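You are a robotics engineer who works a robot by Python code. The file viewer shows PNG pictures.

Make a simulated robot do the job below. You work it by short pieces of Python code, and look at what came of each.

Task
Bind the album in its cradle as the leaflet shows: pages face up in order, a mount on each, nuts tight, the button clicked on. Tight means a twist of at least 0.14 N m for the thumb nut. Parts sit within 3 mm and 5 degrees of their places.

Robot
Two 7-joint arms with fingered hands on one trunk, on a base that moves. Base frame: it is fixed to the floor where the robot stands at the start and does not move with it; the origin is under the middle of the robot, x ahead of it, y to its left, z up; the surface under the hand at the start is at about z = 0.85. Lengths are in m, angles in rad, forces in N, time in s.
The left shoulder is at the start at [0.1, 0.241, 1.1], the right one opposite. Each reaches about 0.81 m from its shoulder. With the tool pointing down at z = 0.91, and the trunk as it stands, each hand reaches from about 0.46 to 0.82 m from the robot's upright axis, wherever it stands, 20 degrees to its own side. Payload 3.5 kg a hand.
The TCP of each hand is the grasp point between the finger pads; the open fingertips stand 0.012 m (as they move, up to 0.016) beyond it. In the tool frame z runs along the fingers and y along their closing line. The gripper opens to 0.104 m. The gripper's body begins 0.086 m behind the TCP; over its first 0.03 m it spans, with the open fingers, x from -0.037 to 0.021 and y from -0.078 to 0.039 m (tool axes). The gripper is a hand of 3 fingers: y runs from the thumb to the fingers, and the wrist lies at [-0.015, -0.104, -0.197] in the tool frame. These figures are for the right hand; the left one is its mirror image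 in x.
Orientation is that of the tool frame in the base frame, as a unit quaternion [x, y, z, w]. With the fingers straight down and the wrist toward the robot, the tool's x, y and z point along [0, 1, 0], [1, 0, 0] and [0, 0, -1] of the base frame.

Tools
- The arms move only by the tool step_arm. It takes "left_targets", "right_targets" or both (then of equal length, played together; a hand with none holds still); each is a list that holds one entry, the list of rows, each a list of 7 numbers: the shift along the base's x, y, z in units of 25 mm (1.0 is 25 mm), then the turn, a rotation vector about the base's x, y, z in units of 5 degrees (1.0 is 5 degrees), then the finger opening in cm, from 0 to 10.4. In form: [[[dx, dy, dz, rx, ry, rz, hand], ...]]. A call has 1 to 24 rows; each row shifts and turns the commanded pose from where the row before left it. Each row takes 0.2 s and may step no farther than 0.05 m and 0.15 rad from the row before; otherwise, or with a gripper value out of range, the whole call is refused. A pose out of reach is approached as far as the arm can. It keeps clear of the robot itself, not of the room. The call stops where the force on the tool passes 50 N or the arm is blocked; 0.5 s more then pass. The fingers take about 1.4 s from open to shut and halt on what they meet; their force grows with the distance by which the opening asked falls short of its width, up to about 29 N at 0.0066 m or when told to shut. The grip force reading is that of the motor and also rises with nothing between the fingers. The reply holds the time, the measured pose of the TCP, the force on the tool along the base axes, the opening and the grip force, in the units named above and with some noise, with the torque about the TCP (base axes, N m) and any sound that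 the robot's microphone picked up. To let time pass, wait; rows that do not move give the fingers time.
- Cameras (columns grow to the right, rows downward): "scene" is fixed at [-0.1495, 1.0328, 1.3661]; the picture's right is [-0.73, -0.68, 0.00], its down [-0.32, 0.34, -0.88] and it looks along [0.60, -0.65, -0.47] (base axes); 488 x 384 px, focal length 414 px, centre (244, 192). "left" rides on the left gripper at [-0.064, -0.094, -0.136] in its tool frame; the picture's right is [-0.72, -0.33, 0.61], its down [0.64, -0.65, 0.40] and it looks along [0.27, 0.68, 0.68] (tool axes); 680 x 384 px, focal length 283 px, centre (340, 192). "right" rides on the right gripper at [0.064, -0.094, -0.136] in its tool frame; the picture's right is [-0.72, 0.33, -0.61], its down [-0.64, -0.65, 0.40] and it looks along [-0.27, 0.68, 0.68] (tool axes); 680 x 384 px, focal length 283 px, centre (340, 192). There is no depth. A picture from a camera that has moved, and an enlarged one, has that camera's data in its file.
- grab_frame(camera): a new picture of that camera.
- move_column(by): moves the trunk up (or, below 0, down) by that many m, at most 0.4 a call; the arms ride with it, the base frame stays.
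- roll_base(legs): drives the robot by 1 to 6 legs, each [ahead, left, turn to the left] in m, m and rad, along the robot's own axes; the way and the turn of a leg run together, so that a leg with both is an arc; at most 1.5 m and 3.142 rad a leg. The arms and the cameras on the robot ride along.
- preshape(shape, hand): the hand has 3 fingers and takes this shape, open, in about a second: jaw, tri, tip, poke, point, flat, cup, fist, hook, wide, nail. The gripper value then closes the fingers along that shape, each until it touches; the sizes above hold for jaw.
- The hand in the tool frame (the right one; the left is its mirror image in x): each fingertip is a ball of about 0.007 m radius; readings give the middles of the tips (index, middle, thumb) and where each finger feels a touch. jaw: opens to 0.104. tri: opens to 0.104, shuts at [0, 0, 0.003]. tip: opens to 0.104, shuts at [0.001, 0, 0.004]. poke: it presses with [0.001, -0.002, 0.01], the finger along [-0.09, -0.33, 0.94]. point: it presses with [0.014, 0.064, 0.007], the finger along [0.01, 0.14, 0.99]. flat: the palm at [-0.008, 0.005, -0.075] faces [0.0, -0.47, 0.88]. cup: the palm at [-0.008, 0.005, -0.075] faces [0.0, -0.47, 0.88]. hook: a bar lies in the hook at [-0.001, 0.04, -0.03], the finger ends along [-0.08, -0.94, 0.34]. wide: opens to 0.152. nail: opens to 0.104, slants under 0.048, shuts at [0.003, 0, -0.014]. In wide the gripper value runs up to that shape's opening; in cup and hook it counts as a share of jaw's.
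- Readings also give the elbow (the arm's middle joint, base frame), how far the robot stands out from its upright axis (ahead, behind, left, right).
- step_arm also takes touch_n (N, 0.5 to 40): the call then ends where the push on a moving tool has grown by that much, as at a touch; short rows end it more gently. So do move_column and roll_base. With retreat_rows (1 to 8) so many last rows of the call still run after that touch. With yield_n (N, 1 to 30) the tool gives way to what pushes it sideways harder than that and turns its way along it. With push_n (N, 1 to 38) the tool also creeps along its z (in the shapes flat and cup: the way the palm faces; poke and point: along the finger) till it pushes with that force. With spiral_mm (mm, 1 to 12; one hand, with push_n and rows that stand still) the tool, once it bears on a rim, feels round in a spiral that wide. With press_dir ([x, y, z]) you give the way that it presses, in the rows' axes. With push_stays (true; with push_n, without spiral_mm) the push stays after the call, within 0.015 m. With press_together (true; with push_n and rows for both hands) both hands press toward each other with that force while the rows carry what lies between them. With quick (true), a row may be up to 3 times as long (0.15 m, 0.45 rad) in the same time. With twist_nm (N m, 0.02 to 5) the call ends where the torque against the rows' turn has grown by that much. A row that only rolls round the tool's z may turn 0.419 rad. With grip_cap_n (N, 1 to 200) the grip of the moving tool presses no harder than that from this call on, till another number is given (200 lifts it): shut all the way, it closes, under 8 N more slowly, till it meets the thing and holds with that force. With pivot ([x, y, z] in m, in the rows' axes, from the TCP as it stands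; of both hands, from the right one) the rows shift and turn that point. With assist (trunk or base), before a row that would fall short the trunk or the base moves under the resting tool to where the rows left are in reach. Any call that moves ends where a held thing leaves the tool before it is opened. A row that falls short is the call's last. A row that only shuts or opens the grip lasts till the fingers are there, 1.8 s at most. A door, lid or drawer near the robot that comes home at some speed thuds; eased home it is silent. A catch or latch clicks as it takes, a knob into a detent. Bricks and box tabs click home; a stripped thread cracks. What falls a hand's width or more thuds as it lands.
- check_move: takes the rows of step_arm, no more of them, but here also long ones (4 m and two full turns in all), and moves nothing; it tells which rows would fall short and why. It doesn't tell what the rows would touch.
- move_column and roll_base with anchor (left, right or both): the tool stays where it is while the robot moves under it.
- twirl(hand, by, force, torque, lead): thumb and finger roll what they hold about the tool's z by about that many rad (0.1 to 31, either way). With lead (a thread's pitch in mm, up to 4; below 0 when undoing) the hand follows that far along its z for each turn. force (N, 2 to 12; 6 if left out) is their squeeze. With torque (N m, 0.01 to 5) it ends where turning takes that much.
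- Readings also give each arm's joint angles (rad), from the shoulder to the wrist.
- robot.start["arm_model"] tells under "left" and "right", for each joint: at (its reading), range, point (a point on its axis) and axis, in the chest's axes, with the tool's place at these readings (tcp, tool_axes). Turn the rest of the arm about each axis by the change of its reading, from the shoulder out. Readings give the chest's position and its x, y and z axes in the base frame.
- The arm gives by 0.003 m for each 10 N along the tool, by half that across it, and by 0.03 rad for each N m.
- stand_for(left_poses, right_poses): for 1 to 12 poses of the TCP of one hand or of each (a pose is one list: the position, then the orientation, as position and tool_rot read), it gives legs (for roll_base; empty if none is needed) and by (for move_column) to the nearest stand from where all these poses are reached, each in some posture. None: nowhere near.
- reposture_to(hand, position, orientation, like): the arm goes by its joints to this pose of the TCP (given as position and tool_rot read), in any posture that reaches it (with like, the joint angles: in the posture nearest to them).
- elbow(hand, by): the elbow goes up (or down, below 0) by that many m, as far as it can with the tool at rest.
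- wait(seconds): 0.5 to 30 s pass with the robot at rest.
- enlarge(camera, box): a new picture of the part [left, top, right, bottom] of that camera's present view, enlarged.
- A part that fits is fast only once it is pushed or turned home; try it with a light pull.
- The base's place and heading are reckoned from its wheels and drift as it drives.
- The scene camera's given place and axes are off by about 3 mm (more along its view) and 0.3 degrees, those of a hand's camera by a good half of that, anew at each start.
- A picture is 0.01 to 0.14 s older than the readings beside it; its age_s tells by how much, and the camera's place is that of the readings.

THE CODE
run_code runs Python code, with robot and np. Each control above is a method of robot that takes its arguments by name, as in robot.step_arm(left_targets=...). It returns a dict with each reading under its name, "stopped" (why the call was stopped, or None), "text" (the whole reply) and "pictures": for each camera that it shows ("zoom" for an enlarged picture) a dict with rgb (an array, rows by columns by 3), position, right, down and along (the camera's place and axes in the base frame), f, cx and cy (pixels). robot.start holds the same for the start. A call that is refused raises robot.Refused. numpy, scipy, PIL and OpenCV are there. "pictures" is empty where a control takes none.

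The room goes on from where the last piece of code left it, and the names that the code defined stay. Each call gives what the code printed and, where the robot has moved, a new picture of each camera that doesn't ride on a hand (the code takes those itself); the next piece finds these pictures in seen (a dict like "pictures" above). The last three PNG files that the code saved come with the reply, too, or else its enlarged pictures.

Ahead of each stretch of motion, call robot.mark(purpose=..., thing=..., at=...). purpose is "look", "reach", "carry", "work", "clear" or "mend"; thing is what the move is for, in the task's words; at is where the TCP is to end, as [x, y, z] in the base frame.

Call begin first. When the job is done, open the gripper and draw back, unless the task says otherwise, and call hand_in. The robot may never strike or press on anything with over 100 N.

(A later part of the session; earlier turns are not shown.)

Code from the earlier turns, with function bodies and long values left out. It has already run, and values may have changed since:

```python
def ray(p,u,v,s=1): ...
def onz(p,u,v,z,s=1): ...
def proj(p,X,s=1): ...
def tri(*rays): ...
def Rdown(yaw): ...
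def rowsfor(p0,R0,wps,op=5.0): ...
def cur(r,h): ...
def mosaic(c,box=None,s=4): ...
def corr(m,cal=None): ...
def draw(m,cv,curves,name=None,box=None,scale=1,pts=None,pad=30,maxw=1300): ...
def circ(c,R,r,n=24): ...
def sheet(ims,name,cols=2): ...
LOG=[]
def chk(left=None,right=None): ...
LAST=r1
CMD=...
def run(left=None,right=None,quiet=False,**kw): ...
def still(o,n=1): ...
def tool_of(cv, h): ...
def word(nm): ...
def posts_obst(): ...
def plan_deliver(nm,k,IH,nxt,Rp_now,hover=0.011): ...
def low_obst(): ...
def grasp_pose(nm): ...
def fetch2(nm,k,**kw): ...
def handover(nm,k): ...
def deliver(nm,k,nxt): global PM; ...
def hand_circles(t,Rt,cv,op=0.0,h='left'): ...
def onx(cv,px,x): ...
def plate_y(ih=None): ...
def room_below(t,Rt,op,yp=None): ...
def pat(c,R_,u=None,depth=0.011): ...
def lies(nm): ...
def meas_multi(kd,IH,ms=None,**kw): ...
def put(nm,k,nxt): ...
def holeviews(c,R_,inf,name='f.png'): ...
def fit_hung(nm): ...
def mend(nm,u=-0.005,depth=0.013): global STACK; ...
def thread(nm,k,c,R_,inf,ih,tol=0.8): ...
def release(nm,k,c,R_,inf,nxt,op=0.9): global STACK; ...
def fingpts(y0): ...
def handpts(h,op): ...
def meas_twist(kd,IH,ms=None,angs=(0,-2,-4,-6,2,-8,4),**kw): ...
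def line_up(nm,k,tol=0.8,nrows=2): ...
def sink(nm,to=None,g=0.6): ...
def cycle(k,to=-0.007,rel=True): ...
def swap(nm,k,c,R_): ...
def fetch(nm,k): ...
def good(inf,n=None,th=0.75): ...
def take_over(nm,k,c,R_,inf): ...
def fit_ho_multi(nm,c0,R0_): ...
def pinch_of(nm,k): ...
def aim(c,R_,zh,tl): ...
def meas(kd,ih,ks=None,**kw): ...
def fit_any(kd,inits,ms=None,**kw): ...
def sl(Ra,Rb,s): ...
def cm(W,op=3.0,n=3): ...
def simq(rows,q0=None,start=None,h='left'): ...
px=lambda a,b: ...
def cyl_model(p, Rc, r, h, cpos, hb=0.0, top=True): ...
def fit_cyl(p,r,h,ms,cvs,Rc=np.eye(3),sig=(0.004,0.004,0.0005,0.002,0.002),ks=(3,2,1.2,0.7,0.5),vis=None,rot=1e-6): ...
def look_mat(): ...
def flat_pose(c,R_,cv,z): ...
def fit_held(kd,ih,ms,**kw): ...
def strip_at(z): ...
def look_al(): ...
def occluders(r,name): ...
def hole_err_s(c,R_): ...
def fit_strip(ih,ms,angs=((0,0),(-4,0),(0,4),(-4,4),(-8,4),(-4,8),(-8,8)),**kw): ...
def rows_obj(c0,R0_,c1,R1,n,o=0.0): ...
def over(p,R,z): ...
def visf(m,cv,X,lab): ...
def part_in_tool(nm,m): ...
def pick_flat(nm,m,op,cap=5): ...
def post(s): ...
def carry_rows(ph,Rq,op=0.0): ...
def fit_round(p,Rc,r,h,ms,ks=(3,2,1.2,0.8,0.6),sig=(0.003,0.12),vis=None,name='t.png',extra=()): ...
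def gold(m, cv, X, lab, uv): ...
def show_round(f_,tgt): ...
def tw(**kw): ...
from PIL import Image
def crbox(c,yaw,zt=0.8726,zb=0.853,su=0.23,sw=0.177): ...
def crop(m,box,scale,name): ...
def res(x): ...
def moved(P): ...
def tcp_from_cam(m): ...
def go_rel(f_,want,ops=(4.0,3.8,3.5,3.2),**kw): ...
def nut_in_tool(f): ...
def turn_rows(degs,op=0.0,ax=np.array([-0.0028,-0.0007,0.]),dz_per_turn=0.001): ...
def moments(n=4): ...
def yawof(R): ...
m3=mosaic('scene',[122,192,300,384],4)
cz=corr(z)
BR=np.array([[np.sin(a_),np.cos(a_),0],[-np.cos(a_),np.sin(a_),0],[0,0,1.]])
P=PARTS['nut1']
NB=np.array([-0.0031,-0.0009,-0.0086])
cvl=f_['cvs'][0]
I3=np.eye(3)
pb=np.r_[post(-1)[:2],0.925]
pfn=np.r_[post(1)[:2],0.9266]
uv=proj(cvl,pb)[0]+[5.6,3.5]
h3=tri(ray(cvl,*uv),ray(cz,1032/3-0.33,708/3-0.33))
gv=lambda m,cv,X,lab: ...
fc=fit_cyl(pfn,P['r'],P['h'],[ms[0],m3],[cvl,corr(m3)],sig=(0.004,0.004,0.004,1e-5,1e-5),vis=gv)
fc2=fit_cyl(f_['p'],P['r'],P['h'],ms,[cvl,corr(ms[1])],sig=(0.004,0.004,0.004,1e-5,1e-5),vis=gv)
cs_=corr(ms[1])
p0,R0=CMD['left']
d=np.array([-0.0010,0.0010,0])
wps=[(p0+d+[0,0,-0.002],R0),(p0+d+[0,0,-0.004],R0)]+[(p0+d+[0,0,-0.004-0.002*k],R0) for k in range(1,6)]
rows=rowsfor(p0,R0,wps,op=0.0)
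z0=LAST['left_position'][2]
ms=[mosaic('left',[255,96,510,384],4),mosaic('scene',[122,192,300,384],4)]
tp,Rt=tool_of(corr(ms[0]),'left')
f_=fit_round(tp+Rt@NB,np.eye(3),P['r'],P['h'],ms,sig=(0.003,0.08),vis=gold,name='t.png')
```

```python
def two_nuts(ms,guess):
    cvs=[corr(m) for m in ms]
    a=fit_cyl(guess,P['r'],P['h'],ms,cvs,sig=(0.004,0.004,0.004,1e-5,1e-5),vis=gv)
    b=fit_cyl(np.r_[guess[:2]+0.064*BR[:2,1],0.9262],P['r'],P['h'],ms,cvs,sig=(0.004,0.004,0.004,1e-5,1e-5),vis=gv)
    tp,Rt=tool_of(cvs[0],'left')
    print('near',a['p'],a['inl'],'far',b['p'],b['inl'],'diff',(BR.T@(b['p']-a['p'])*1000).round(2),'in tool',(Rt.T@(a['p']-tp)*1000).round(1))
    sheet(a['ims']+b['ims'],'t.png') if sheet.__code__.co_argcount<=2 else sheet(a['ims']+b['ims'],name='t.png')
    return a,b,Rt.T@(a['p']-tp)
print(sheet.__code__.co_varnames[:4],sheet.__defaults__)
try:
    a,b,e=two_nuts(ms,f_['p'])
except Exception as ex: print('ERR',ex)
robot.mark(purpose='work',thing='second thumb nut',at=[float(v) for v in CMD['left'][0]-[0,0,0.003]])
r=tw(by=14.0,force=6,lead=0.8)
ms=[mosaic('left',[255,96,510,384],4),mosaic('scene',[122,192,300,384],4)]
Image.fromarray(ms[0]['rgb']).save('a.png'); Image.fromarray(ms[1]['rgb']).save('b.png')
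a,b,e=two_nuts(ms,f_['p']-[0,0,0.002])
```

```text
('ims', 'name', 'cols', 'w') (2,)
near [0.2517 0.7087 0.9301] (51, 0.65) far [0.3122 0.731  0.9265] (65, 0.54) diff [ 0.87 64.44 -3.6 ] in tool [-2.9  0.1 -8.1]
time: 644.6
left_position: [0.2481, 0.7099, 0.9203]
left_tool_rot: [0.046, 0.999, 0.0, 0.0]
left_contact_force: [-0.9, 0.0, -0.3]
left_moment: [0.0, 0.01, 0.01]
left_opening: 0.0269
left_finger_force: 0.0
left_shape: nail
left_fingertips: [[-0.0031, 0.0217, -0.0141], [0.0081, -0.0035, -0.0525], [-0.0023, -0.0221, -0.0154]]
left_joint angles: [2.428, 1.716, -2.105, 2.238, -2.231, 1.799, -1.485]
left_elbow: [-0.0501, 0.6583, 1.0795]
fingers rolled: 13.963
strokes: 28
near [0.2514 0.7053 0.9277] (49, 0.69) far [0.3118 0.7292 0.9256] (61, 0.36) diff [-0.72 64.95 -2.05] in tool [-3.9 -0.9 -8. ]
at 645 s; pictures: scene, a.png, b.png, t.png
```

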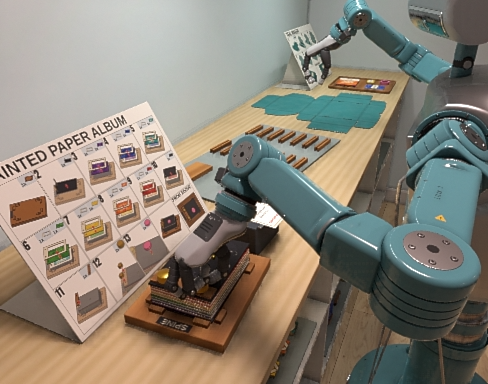

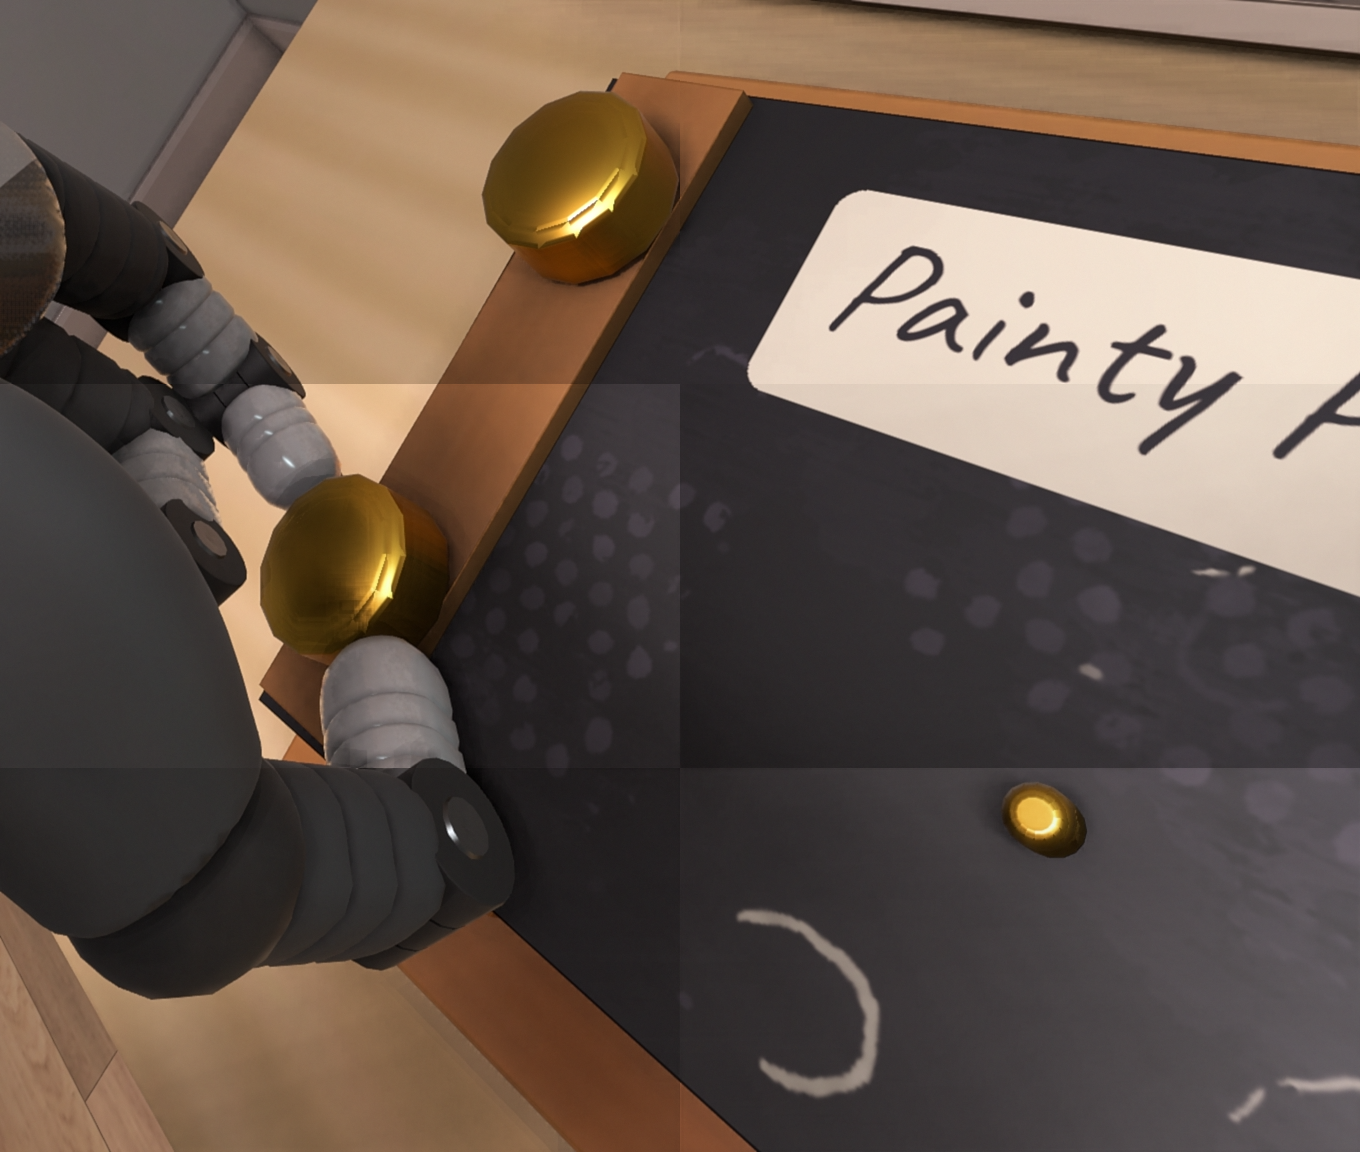

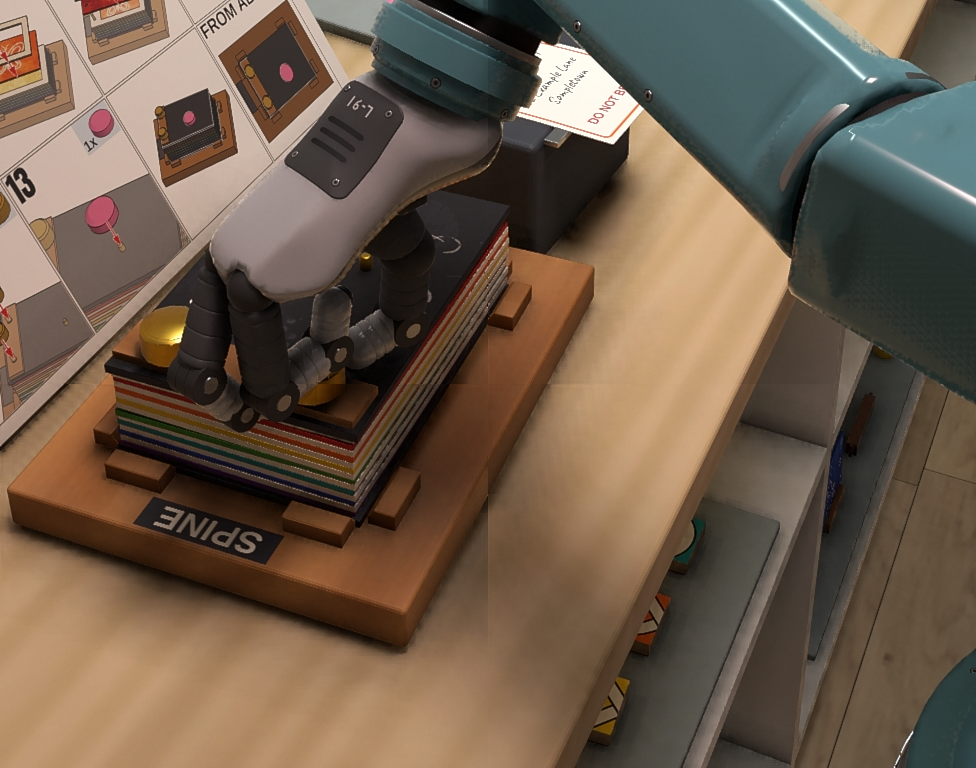

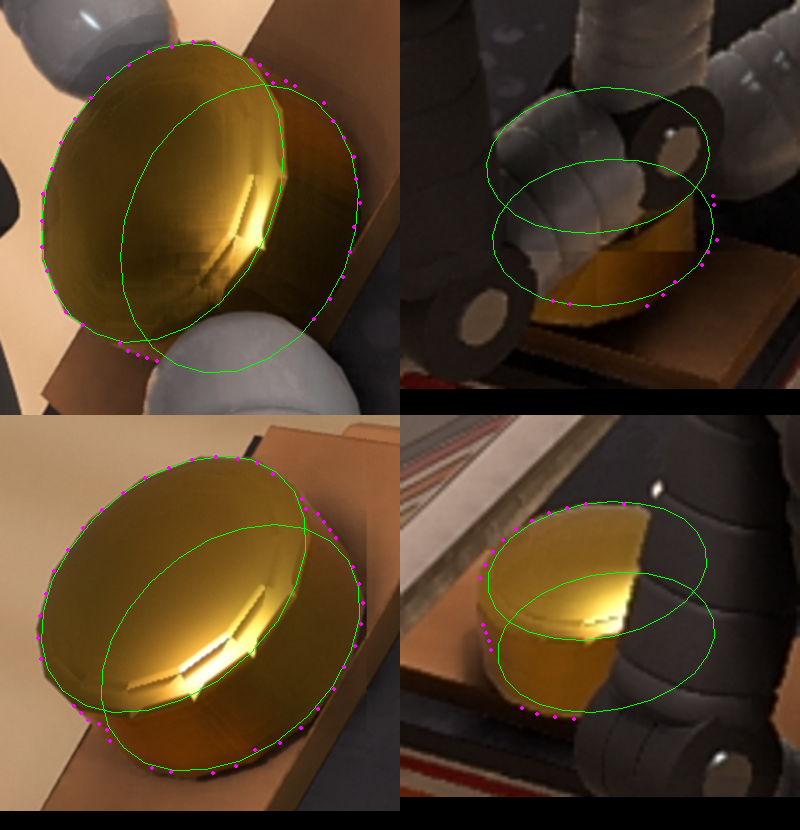

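```python
def two_nuts(ms,zg):
    # far nut (fixed) sets the hand camera's shift; the near nut is then fitted with it
    cs_=corr(ms[1]); cl=corr(ms[0])
    b=fit_round(np.r_[post(1)[:2],0.9266],I3,P['r'],P['h'],ms,sig=(0.002,0.001),vis=gold,name='t2.png')
    a=fit_round(np.r_[0.2513,0.7083,zg],I3,P['r'],P['h'],ms,sig=(0.002,0.001),vis=gold,name='t.png')
    print('far',b['p'],b['inl'],b['cvs'][0]['position']-cl['position']); print('near',a['p'],a['inl'],a['cvs'][0]['position']-cl['position'],nut_in_tool(a)*1000)
    s1=fit_cyl(np.r_[0.2513,0.7083,zg],P['r'],P['h'],[ms[1]],[cs_],sig=(1e-5,1e-5,0.004,1e-5,1e-5),vis=gv); print('scene only',s1['p'],s1['inl'])
    # left only: both nuts 64 mm apart along w
    bl=fit_cyl(b['p'],P['r'],P['h'],[ms[0]],[b['cvs'][0]],sig=(0.003,0.003,1e-5,1e-5,1e-5),vis=gv)
    al=fit_cyl(np.r_[bl['p'][:2]-0.064*BR[:2,1],zg],P['r'],P['h'],[ms[0]],[b['cvs'][0]],sig=(1e-5,1e-5,0.004,1e-5,1e-5),vis=gv)
    print('left only',bl['p'],al['p'],al['inl'],'dz',(al['p'][2]-bl['p'][2])*1000)
    return a,b
a,b=two_nuts(ms,0.9278)
```

```text
far [0.3118 0.7308 0.9259] 0.84 [ 0.0003  0.0026 -0.0008]
near [0.2518 0.7079 0.9266] 0.8 [ 0.0005  0.0021 -0.0007] [-3.6162 -0.5201 -7.4795]
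scene only [0.2513 0.7083 0.9271] (16, 0.88)
left only [0.3118 0.7308 0.9259] [0.252  0.7079 0.9272] (37, 0.7) dz 1.35211766773502
at 645 s; pictures: t2.png, t.png
```

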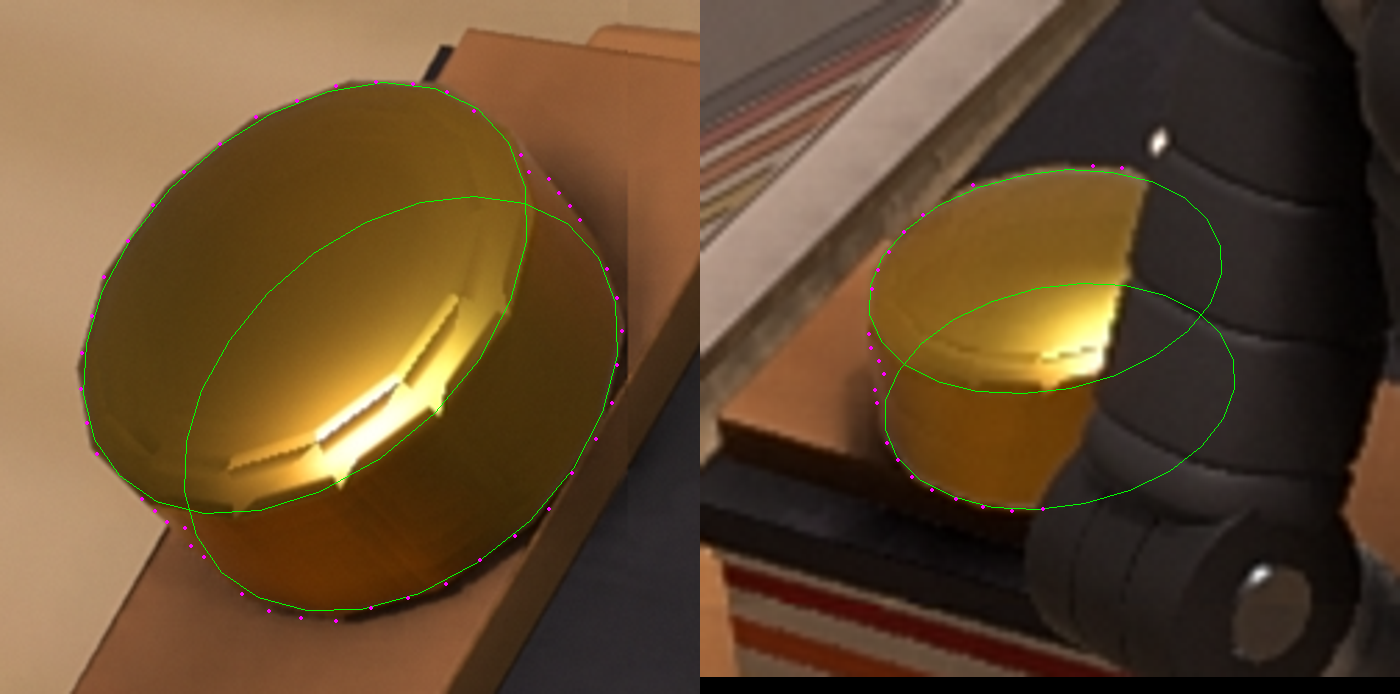

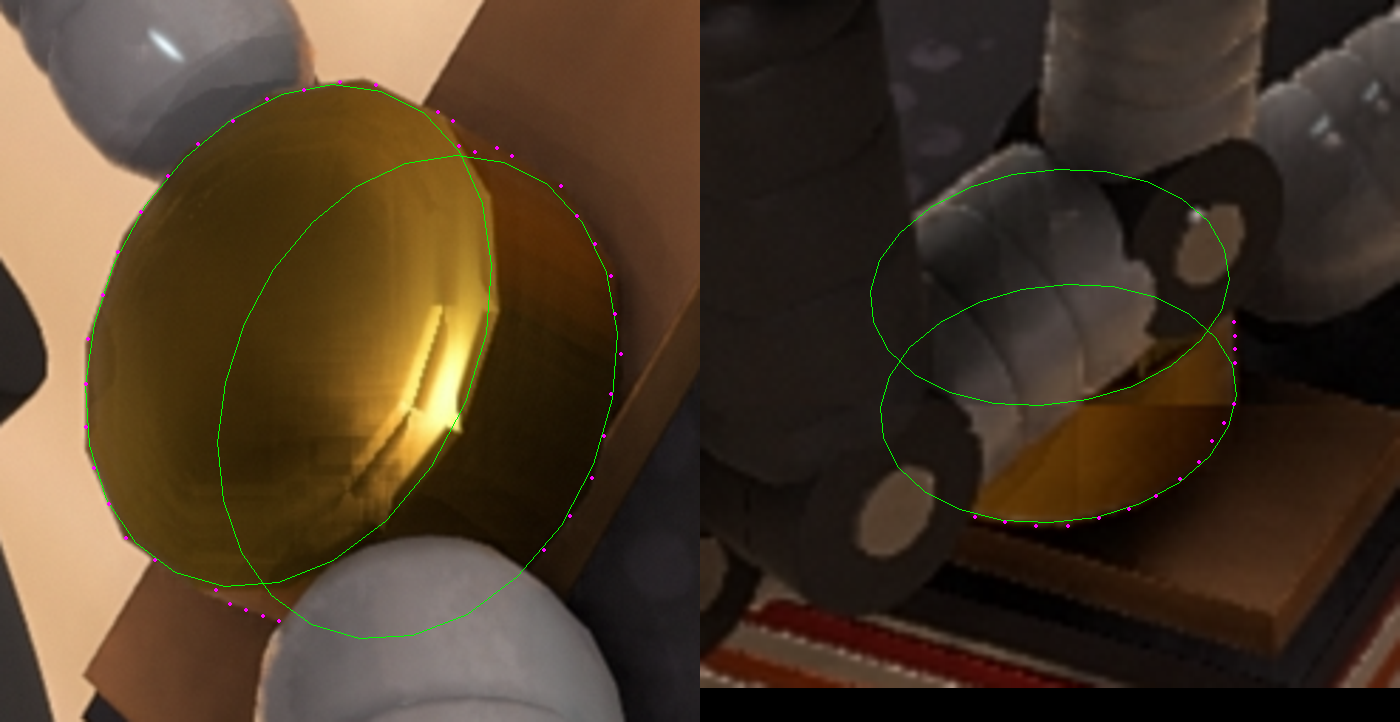

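```python
msA=ms
r=tw(by=5.0,force=6,lead=0.5)
ms=[mosaic('left',[255,96,510,384],4),mosaic('scene',[122,192,300,384],4)]
a,b=two_nuts(ms,0.9262)
```

```text
time: 672.8
left_position: [0.2464, 0.7101, 0.9205]
left_tool_rot: [0.346, 0.938, 0.001, -0.002]
left_contact_force: [0.3, -0.2, 1.3]
left_mean force: [-0.42, 0.79, -0.09]
left_moment: [0.02, -0.01, 0.03]
left_opening: 0.027
left_finger_force: 0.0
left_shape: nail
left_fingertips: [[-0.002, 0.0209, -0.0129], [0.0094, -0.0039, -0.0475], [-0.0021, -0.0224, -0.0155]]
left_joint angles: [1.918, 1.915, -1.618, 2.239, -2.096, 1.281, -2.138]
left_elbow: [-0.1145, 0.6312, 1.0952]
fingers rolled: 4.992
strokes: 9
far [0.3116 0.7304 0.9263] 0.91 [ 0.0004  0.0019 -0.0005]
near [0.252  0.7076 0.9262] 0.9 [ 0.0005  0.0018 -0.0007] [-7.4488  0.6286 -7.1995]
scene only [0.2513 0.7083 0.927 ] (24, 0.96)
left only [0.3116 0.7304 0.9263] [0.2518 0.7075 0.9266] (43, 0.65) dz 0.2833556401821147
at 673 s; pictures: scene, t2.png, t.png
```

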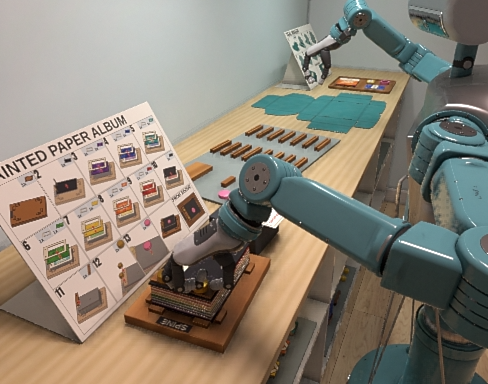

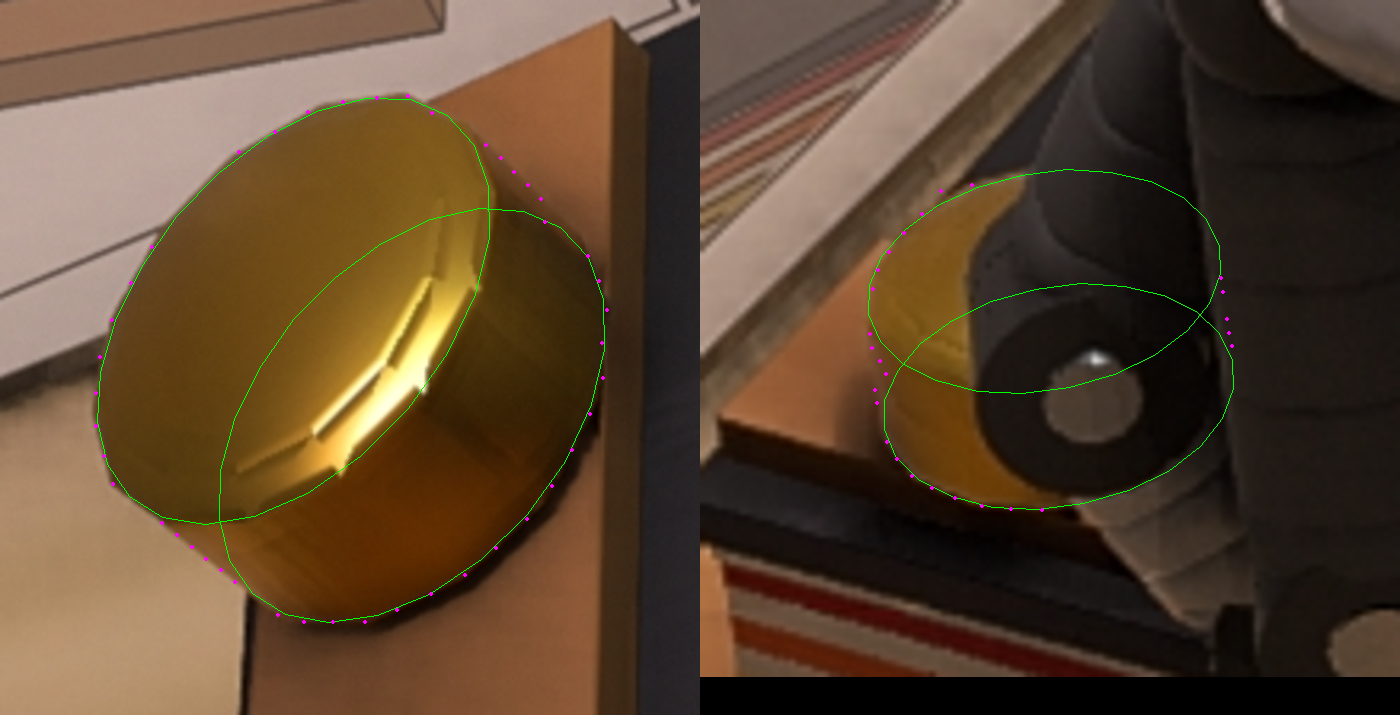

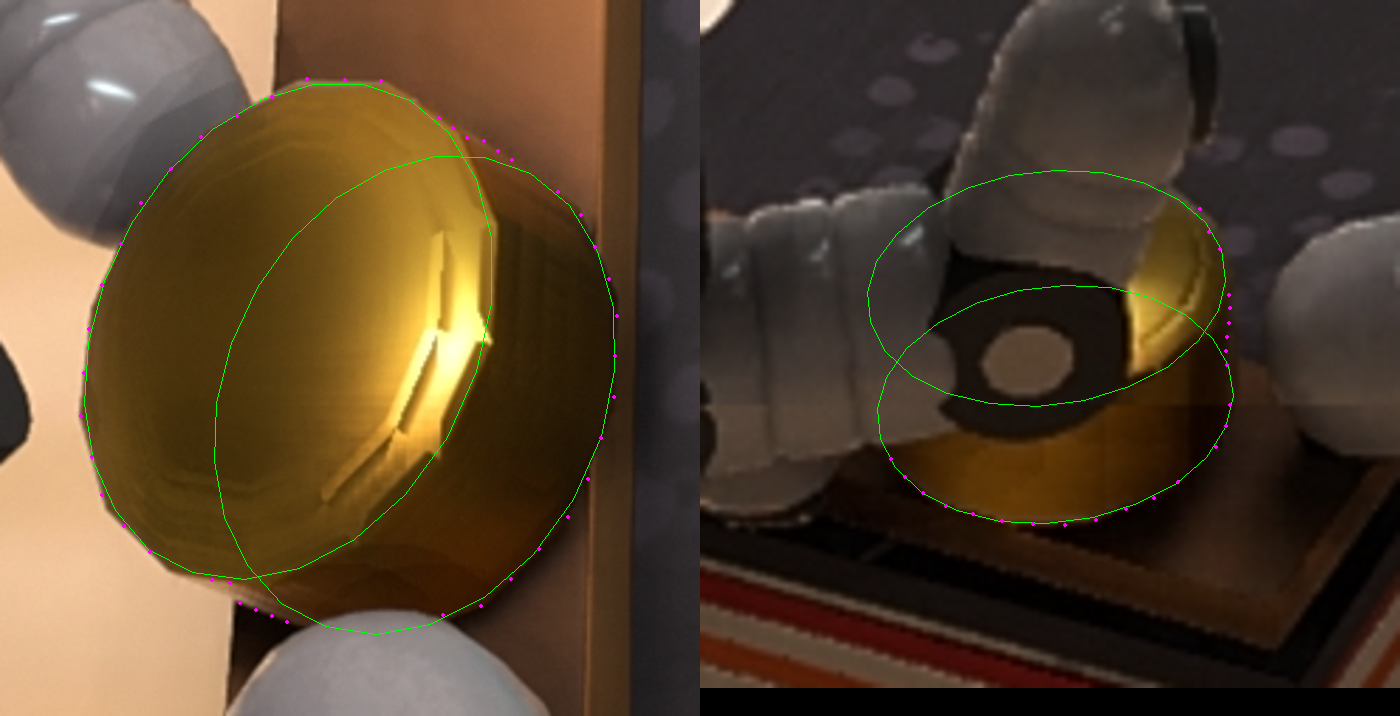

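```python
print([l for l in LAST['text'].split('\n') if not l.startswith(('left_','right_','chest','trunk','robot','stands'))])
p0,R0=cur(LAST,'left'); CMD['left']=(p0.copy(),R0.copy()); print(p0,yawof(R0))
e=nut_in_tool(a); c=p0+R0@e; want=np.array([-0.0026,-0.0008,-0.0074])
Rn=Rdown(np.radians(77)); wps=[]
for s_,t_ in ((0.0,0.35),(0.2,0.8),(0.5,1.0),(0.8,1.0),(1.0,1.0)):
    Rr=sl(R0,Rn,s_); wps.append((c-Rr@(e+(want-e)*t_),Rr))
rows=np.array(rowsfor(p0,R0,wps,op=3.4)); print(rows.round(2)); print(chk(left=rows.tolist()))
robot.mark(purpose='work',thing='second thumb nut',at=[float(v) for v in wps[-1][0]])
r=run(left=rows.tolist())
ms=[mosaic('left',[255,96,510,384],4),mosaic('scene',[122,192,300,384],4)]
a,b=two_nuts(ms,0.9262)
```

```text
['time: 672.8', 'fingers rolled: 4.992', 'strokes: 9']
[0.2464 0.7101 0.9205] 49.504934291152466
[[ 0.06 -0.03 -0.    0.    0.    0.    3.4 ]
 [ 0.07 -0.05 -0.   -0.01 -0.01  1.1   3.4 ]
 [ 0.03 -0.02 -0.   -0.01 -0.01  1.65  3.4 ]
 [-0.01 -0.01 -0.   -0.01 -0.01  1.65  3.4 ]
 [-0.01 -0.01 -0.   -0.01 -0.01  1.1   3.4 ]]
(5, 'every row is in reach')
  err left [-0.7  0.3 -1.2] [ 0.06 -0.47  0.03]
t=674.3 stopped=None
 left p=[0.2494, 0.7074, 0.9191] F=[0.7, -0.3, -0.1] M=[0.0, -0.05, 0.04] op=0.0345 gf=0.2 q=[1.87, 1.75, -1.59, 2.26, -2.2, 1.63, -1.57]
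   left joints allow a turn about the tool's z of=[1.047, -0.698] 
 left joints allow a turn about the tool's z of: [1.047, -0.698]
far [0.3122 0.73   0.9258] 0.87 [ 0.      0.0015 -0.0002]
near [0.2523 0.7071 0.9257] 0.85 [ 0.0001  0.0015 -0.0005] [-2.5804 -1.0867 -7.7623]
scene only [0.2513 0.7083 0.927 ] (17, 0.82)
left only [0.3121 0.73   0.9258] [0.2523 0.7072 0.926 ] (42, 0.64) dz 0.12685169113080264
at 674 s; pictures: scene, t2.png, t.png
```

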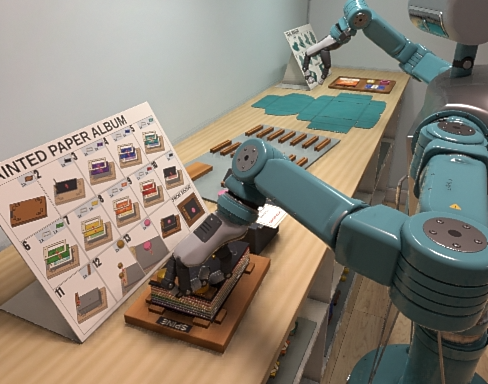

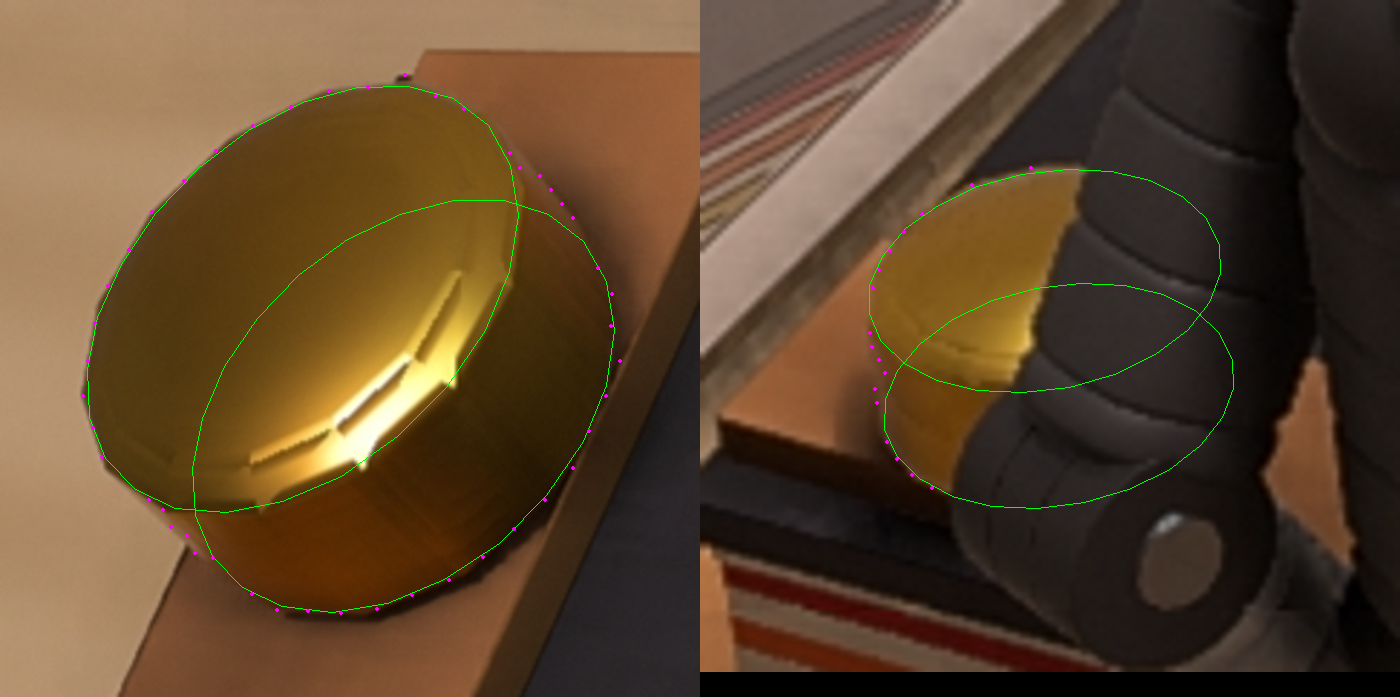

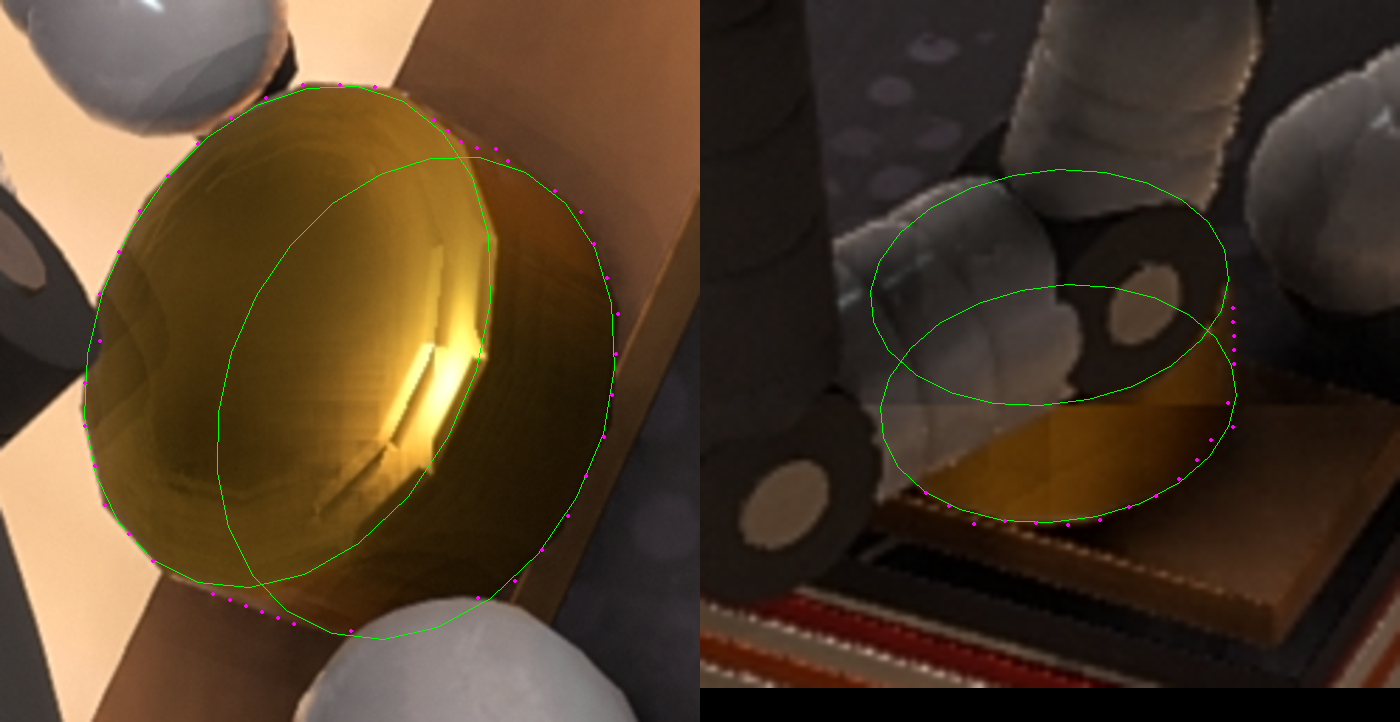

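```python
r=run(left=still(0.0,1)+still(0.0,3),grip_cap_n=22)
print(LAST['left_fingertips'],LAST.get('left_touch'),LAST['left_finger_force'])
m2=mosaic('left',[255,192,425,288],4); Image.fromarray(m2['rgb']).resize((1020,576),Image.BICUBIC).save('c.png')
tr=turn_rows([1.25]*24,ax=np.array([-0.0026,-0.001,0]))
R_before=cur(LAST,'left')[1]
r=run(left=tr.tolist(),twist_nm=0.23)
print(LAST['left_fingertips'],LAST.get('left_touch'))
print(yawof(R_before),yawof(cur(LAST,'left')[1]))
Ms=moments(3)
m2=mosaic('left',[255,192,425,288],4); Image.fromarray(m2['rgb']).resize((1020,576),Image.BICUBIC).save('a.png')
m3=mosaic('scene',[122,192,300,384],4); Image.fromarray(m3['rgb']).save('b.png')
```

```text
err left [-1.9  0.2  0.6] [-0.04 -0.34 -0.1 ]
t=676.0 stopped=None
 left p=[0.2482, 0.7073, 0.9209] F=[-2.4, -1.3, 2.0] M=[-0.04, -0.05, 0.01] op=0.0199 gf=22.5 q=[1.87, 1.75, -1.59, 2.26, -2.19, 1.63, -1.57]
   left_mean force=[-0.77, 0.12, 0.52]
   left_touch=[[-0.0038, 0.0112, -0.0107], None, [-0.0043, -0.0143, -0.0113]]
   left joints allow a turn about the tool's z of=[1.047, -0.698] 
 left joints allow a turn about the tool's z of: [1.047, -0.698]
[[-0.0021, 0.0171, -0.0147], [0.0093, -0.004, -0.0542], [-0.0033, -0.0192, -0.015]] [[-0.0038, 0.0112, -0.0107], None, [-0.0043, -0.0143, -0.0113]] 22.5
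  err left [-0.7 -0.4 -1. ] [-0.23 -0.28  0.08]
t=684.1 stopped=None
 left p=[0.2505, 0.7076, 0.9192] F=[1.4, -1.3, 0.0] M=[0.06, 0.0, -0.06] op=0.018 gf=9.9 q=[1.89, 1.91, -1.6, 2.24, -2.07, 1.25, -2.17]
   left_touch=[[0.0002, 0.0123, -0.0107], None, [-0.0017, -0.0128, -0.0127]]
   left joints allow a turn about the tool's z of=[0.524, -1.222] 
 left joints allow a turn about the tool's z of: [0.524, -1.222]
[[-0.0031, 0.0175, -0.013], [0.0093, -0.0018, -0.0592], [-0.0037, -0.0185, -0.0149]] [[0.0002, 0.0123, -0.0107], None, [-0.0017, -0.0128, -0.0127]]
76.90193382183445 47.07793319922878
Mz [-0.06  0.02  0.    0.  ] mean [ 0.035  0.012 -0.01 ] F [ 1.19 -1.08 -0.16]
at 686 s; pictures: scene, c.png, a.png, b.png
```

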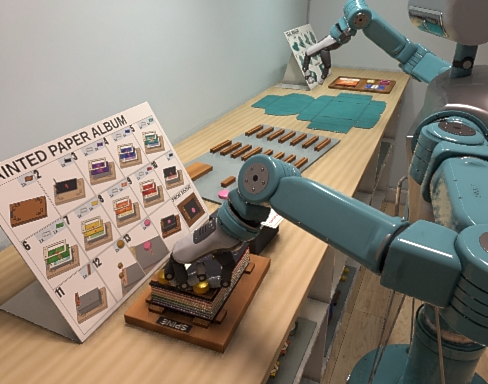

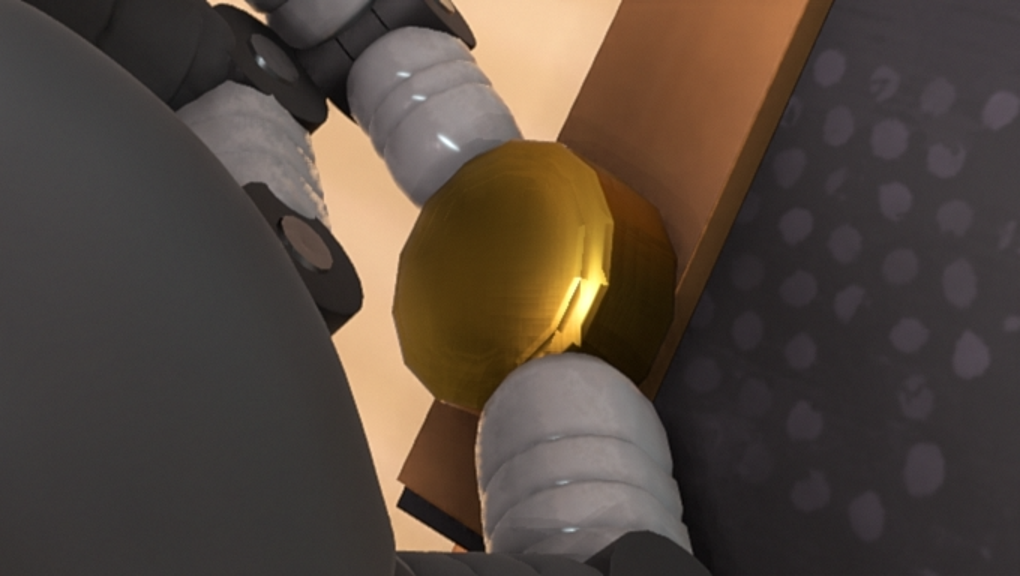

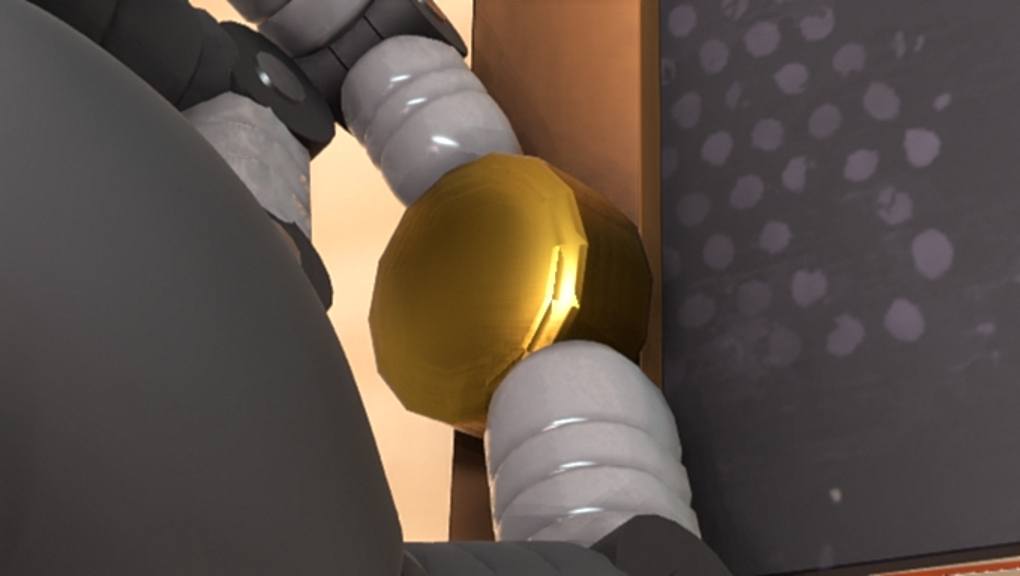

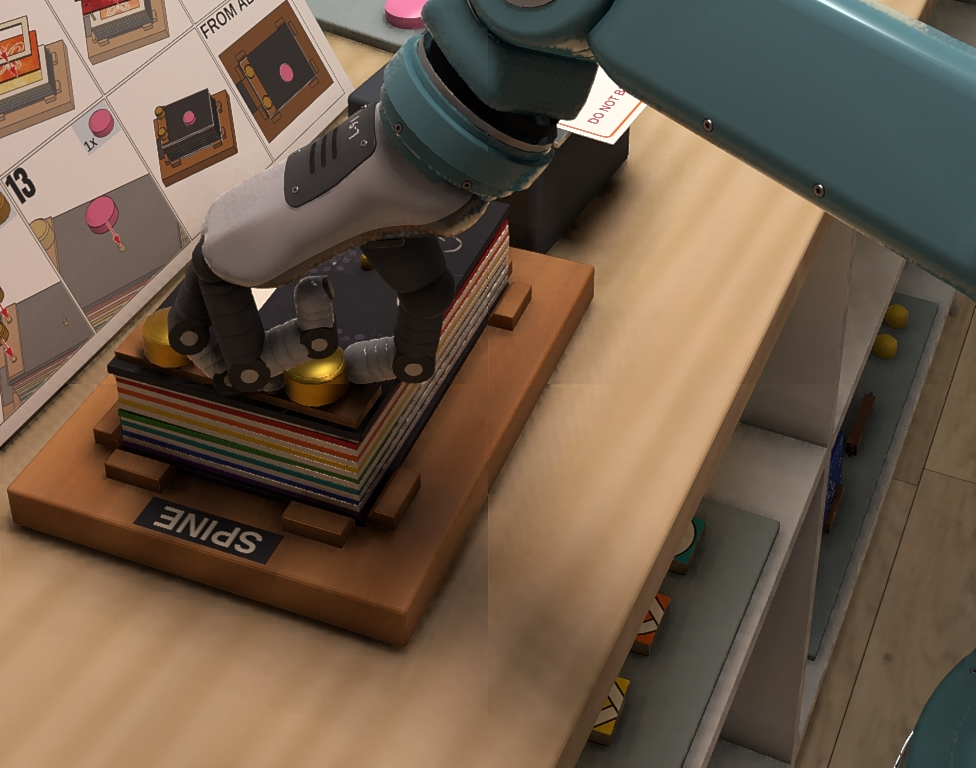

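```python
keys={}
for i,t in enumerate(LOG):
    t=t['text'] if isinstance(t,dict) else t
    for l in t.split('\n'):
        k=l.split(':')[0][:50]
        keys.setdefault(k,[]).append((i,l))
for k,v in keys.items():
    if not k.startswith(('left_','right_','chest','trunk','robot x','stands','time','stopped in')): print(k,len(v),v[-1])
print(len(LOG))
for t in LOG[-8:]:
    t=t['text'] if isinstance(t,dict) else t
    print([l for l in t.split('\n') if l.startswith(('time','left_finger_f','left_open','left_mom','left_touch','left_fingertips','left_mean'))])
```

```text
right joints allow a turn about the tool's z of 77 (175, "right joints allow a turn about the tool's z of: [2.269, -2.094]")
left joints allow a turn about the tool's z of 180 (235, "left joints allow a turn about the tool's z of: [0.524, -1.222]")
fingers rolled 5 (232, 'fingers rolled: 4.992')
strokes 5 (232, 'strokes: 9')
stopped 1 (204, 'stopped: the twist at the wrist rose to the torque asked for')
239
['time: 644.6', 'left_moment: [0.0, 0.01, 0.01]', 'left_opening: 0.0269', 'left_finger_force: 0.0', 'left_fingertips: [[-0.0031, 0.0217, -0.0141], [0.0081, -0.0035, -0.0525], [-0.0023, -0.0221, -0.0154]]']
['time: 672.8', 'left_mean force: [-0.42, 0.79, -0.09]', 'left_moment: [0.02, -0.01, 0.03]', 'left_opening: 0.027', 'left_finger_force: 0.0', 'left_fingertips: [[-0.002, 0.0209, -0.0129], [0.0094, -0.0039, -0.0475], [-0.0021, -0.0224, -0.0155]]']
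['time: 674.3', 'left_moment: [0.0, -0.05, 0.04]', 'left_opening: 0.0345', 'left_finger_force: 0.2', 'left_fingertips: [[-0.0024, 0.024, -0.0138], [0.0088, -0.0039, -0.0466], [-0.0009, -0.0241, -0.0147]]']
['time: 676.0', 'left_mean force: [-0.77, 0.12, 0.52]', 'left_moment: [-0.04, -0.05, 0.01]', 'left_opening: 0.0199', 'left_finger_force: 22.5', 'left_fingertips: [[-0.0021, 0.0171, -0.0147], [0.0093, -0.004, -0.0542], [-0.0033, -0.0192, -0.015]]', 'left_touch: [[-0.0038, 0.0112, -0.0107], -, [-0.0043, -0.0143, -0.0113]]']
['time: 684.1', 'left_moment: [0.06, 0.0, -0.06]', 'left_opening: 0.018', 'left_finger_force: 9.9', 'left_fingertips: [[-0.0031, 0.0175, -0.013], [0.0093, -0.0018, -0.0592], [-0.0037, -0.0185, -0.0149]]', 'left_touch: [[0.0002, 0.0123, -0.0107], -, [-0.0017, -0.0128, -0.0127]]']
['time: 684.6', 'left_mean force: [1.01, -0.88, -0.22]', 'left_moment: [0.04, 0.02, 0.02]', 'left_opening: 0.0187', 'left_finger_force: 10.0', 'left_fingertips: [[-0.0032, 0.0166, -0.0137], [0.0093, -0.0018, -0.0592], [-0.0037, -0.0185, -0.0149]]', 'left_touch: [[-0.0004, 0.012, -0.0117], -, [-0.0015, -0.0122, -0.0136]]']
['time: 685.1', 'left_mean force: [1.28, -1.33, -0.07]', 'left_moment: [-0.02, 0.02, 0.0]', 'left_opening: 0.0188', 'left_finger_force: 9.9', 'left_fingertips: [[-0.0032, 0.0166, -0.0137], [0.0093, -0.0018, -0.0592], [-0.0037, -0.0185, -0.0149]]', 'left_touch: [[0.0002, 0.0118, -0.0094], -, [-0.0021, -0.0128, -0.0111]]']
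['time: 685.6', 'left_mean force: [1.28, -1.02, -0.18]', 'left_moment: [0.06, 0.01, 0.0]', 'left_opening: 0.0187', 'left_finger_force: 9.5', 'left_fingertips: [[-0.0032, 0.0166, -0.0137], [0.0093, -0.0018, -0.0592], [-0.0037, -0.0185, -0.0149]]', 'left_touch: [[-0.0004, 0.0122, -0.0115], -, [-0.0028, -0.0131, -0.0132]]']
at 686 s; pictures: none, as the robot has not moved
```

```python
import cv2
def unwrap(m,cv,p,r=0.0126,h=0.0105,a0=0,a1=360,res=3):
    ang=np.radians(np.arange(a0,a1,1/res)); zz=np.linspace(h,0,70)
    rr=np.linspace(0.002,r,70)
    X1=np.stack(np.broadcast_arrays(p[0]+rr[:,None]*np.cos(ang),p[1]+rr[:,None]*np.sin(ang),p[2]+h+0.0008+0*ang[None]),-1)
    X2=np.stack(np.broadcast_arrays(p[0]+r*np.cos(ang)[None]+0*zz[:,None],p[1]+r*np.sin(ang)[None],p[2]+zz[:,None]),-1)
    X=np.vstack([X1,X2]); uv=proj(cv,X.reshape(-1,3)).reshape(X.shape[0],-1,2).astype(np.float32)
    im=cv2.remap(m['rgb'],uv[...,0],uv[...,1],cv2.INTER_CUBIC).astype(float)
    g=np.log(im.mean(2)+5); hp=g-cv2.GaussianBlur(g,(0,0),8)
    return np.vstack([im,np.repeat(np.clip(128+hp*1500,0,255)[...,None],3,2)]).astype(np.uint8)
msB=ms; aB=a
msC=[mosaic('left',[255,96,510,384],4),mosaic('scene',[122,192,300,384],4)]
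aC=fit_round(np.r_[0.2513,0.7070,0.926],I3,P['r'],P['h'],msC,sig=(0.002,0.001),vis=gold,name='t.png'); print(aC['p'],nut_in_tool(aC)*1000,aC['inl'])
aA=fit_round(np.r_[0.2513,0.7083,0.9266],I3,P['r'],P['h'],msA,sig=(0.002,0.001),vis=gold,name='t2.png')
U_=[unwrap(m[0],f['cvs'][0],f['p'],a0=-200,a1=160,res=4) for m,f in ((msA,aA),(msB,aB),(msC,aC))]
Image.fromarray(np.vstack(U_)).save('u.png')
U2=[unwrap(m[1],f['cvs'][1],f['p'],a0=0,a1=360,res=4) for m,f in ((msA,aA),(msB,aB),(msC,aC))]
Image.fromarray(np.vstack(U2)).save('u2.png')
```

```text
[0.2507 0.7075 0.9264] [-1.0433 -0.6549 -7.6929] 0.94
at 686 s; pictures: t2.png, u.png, u2.png
```

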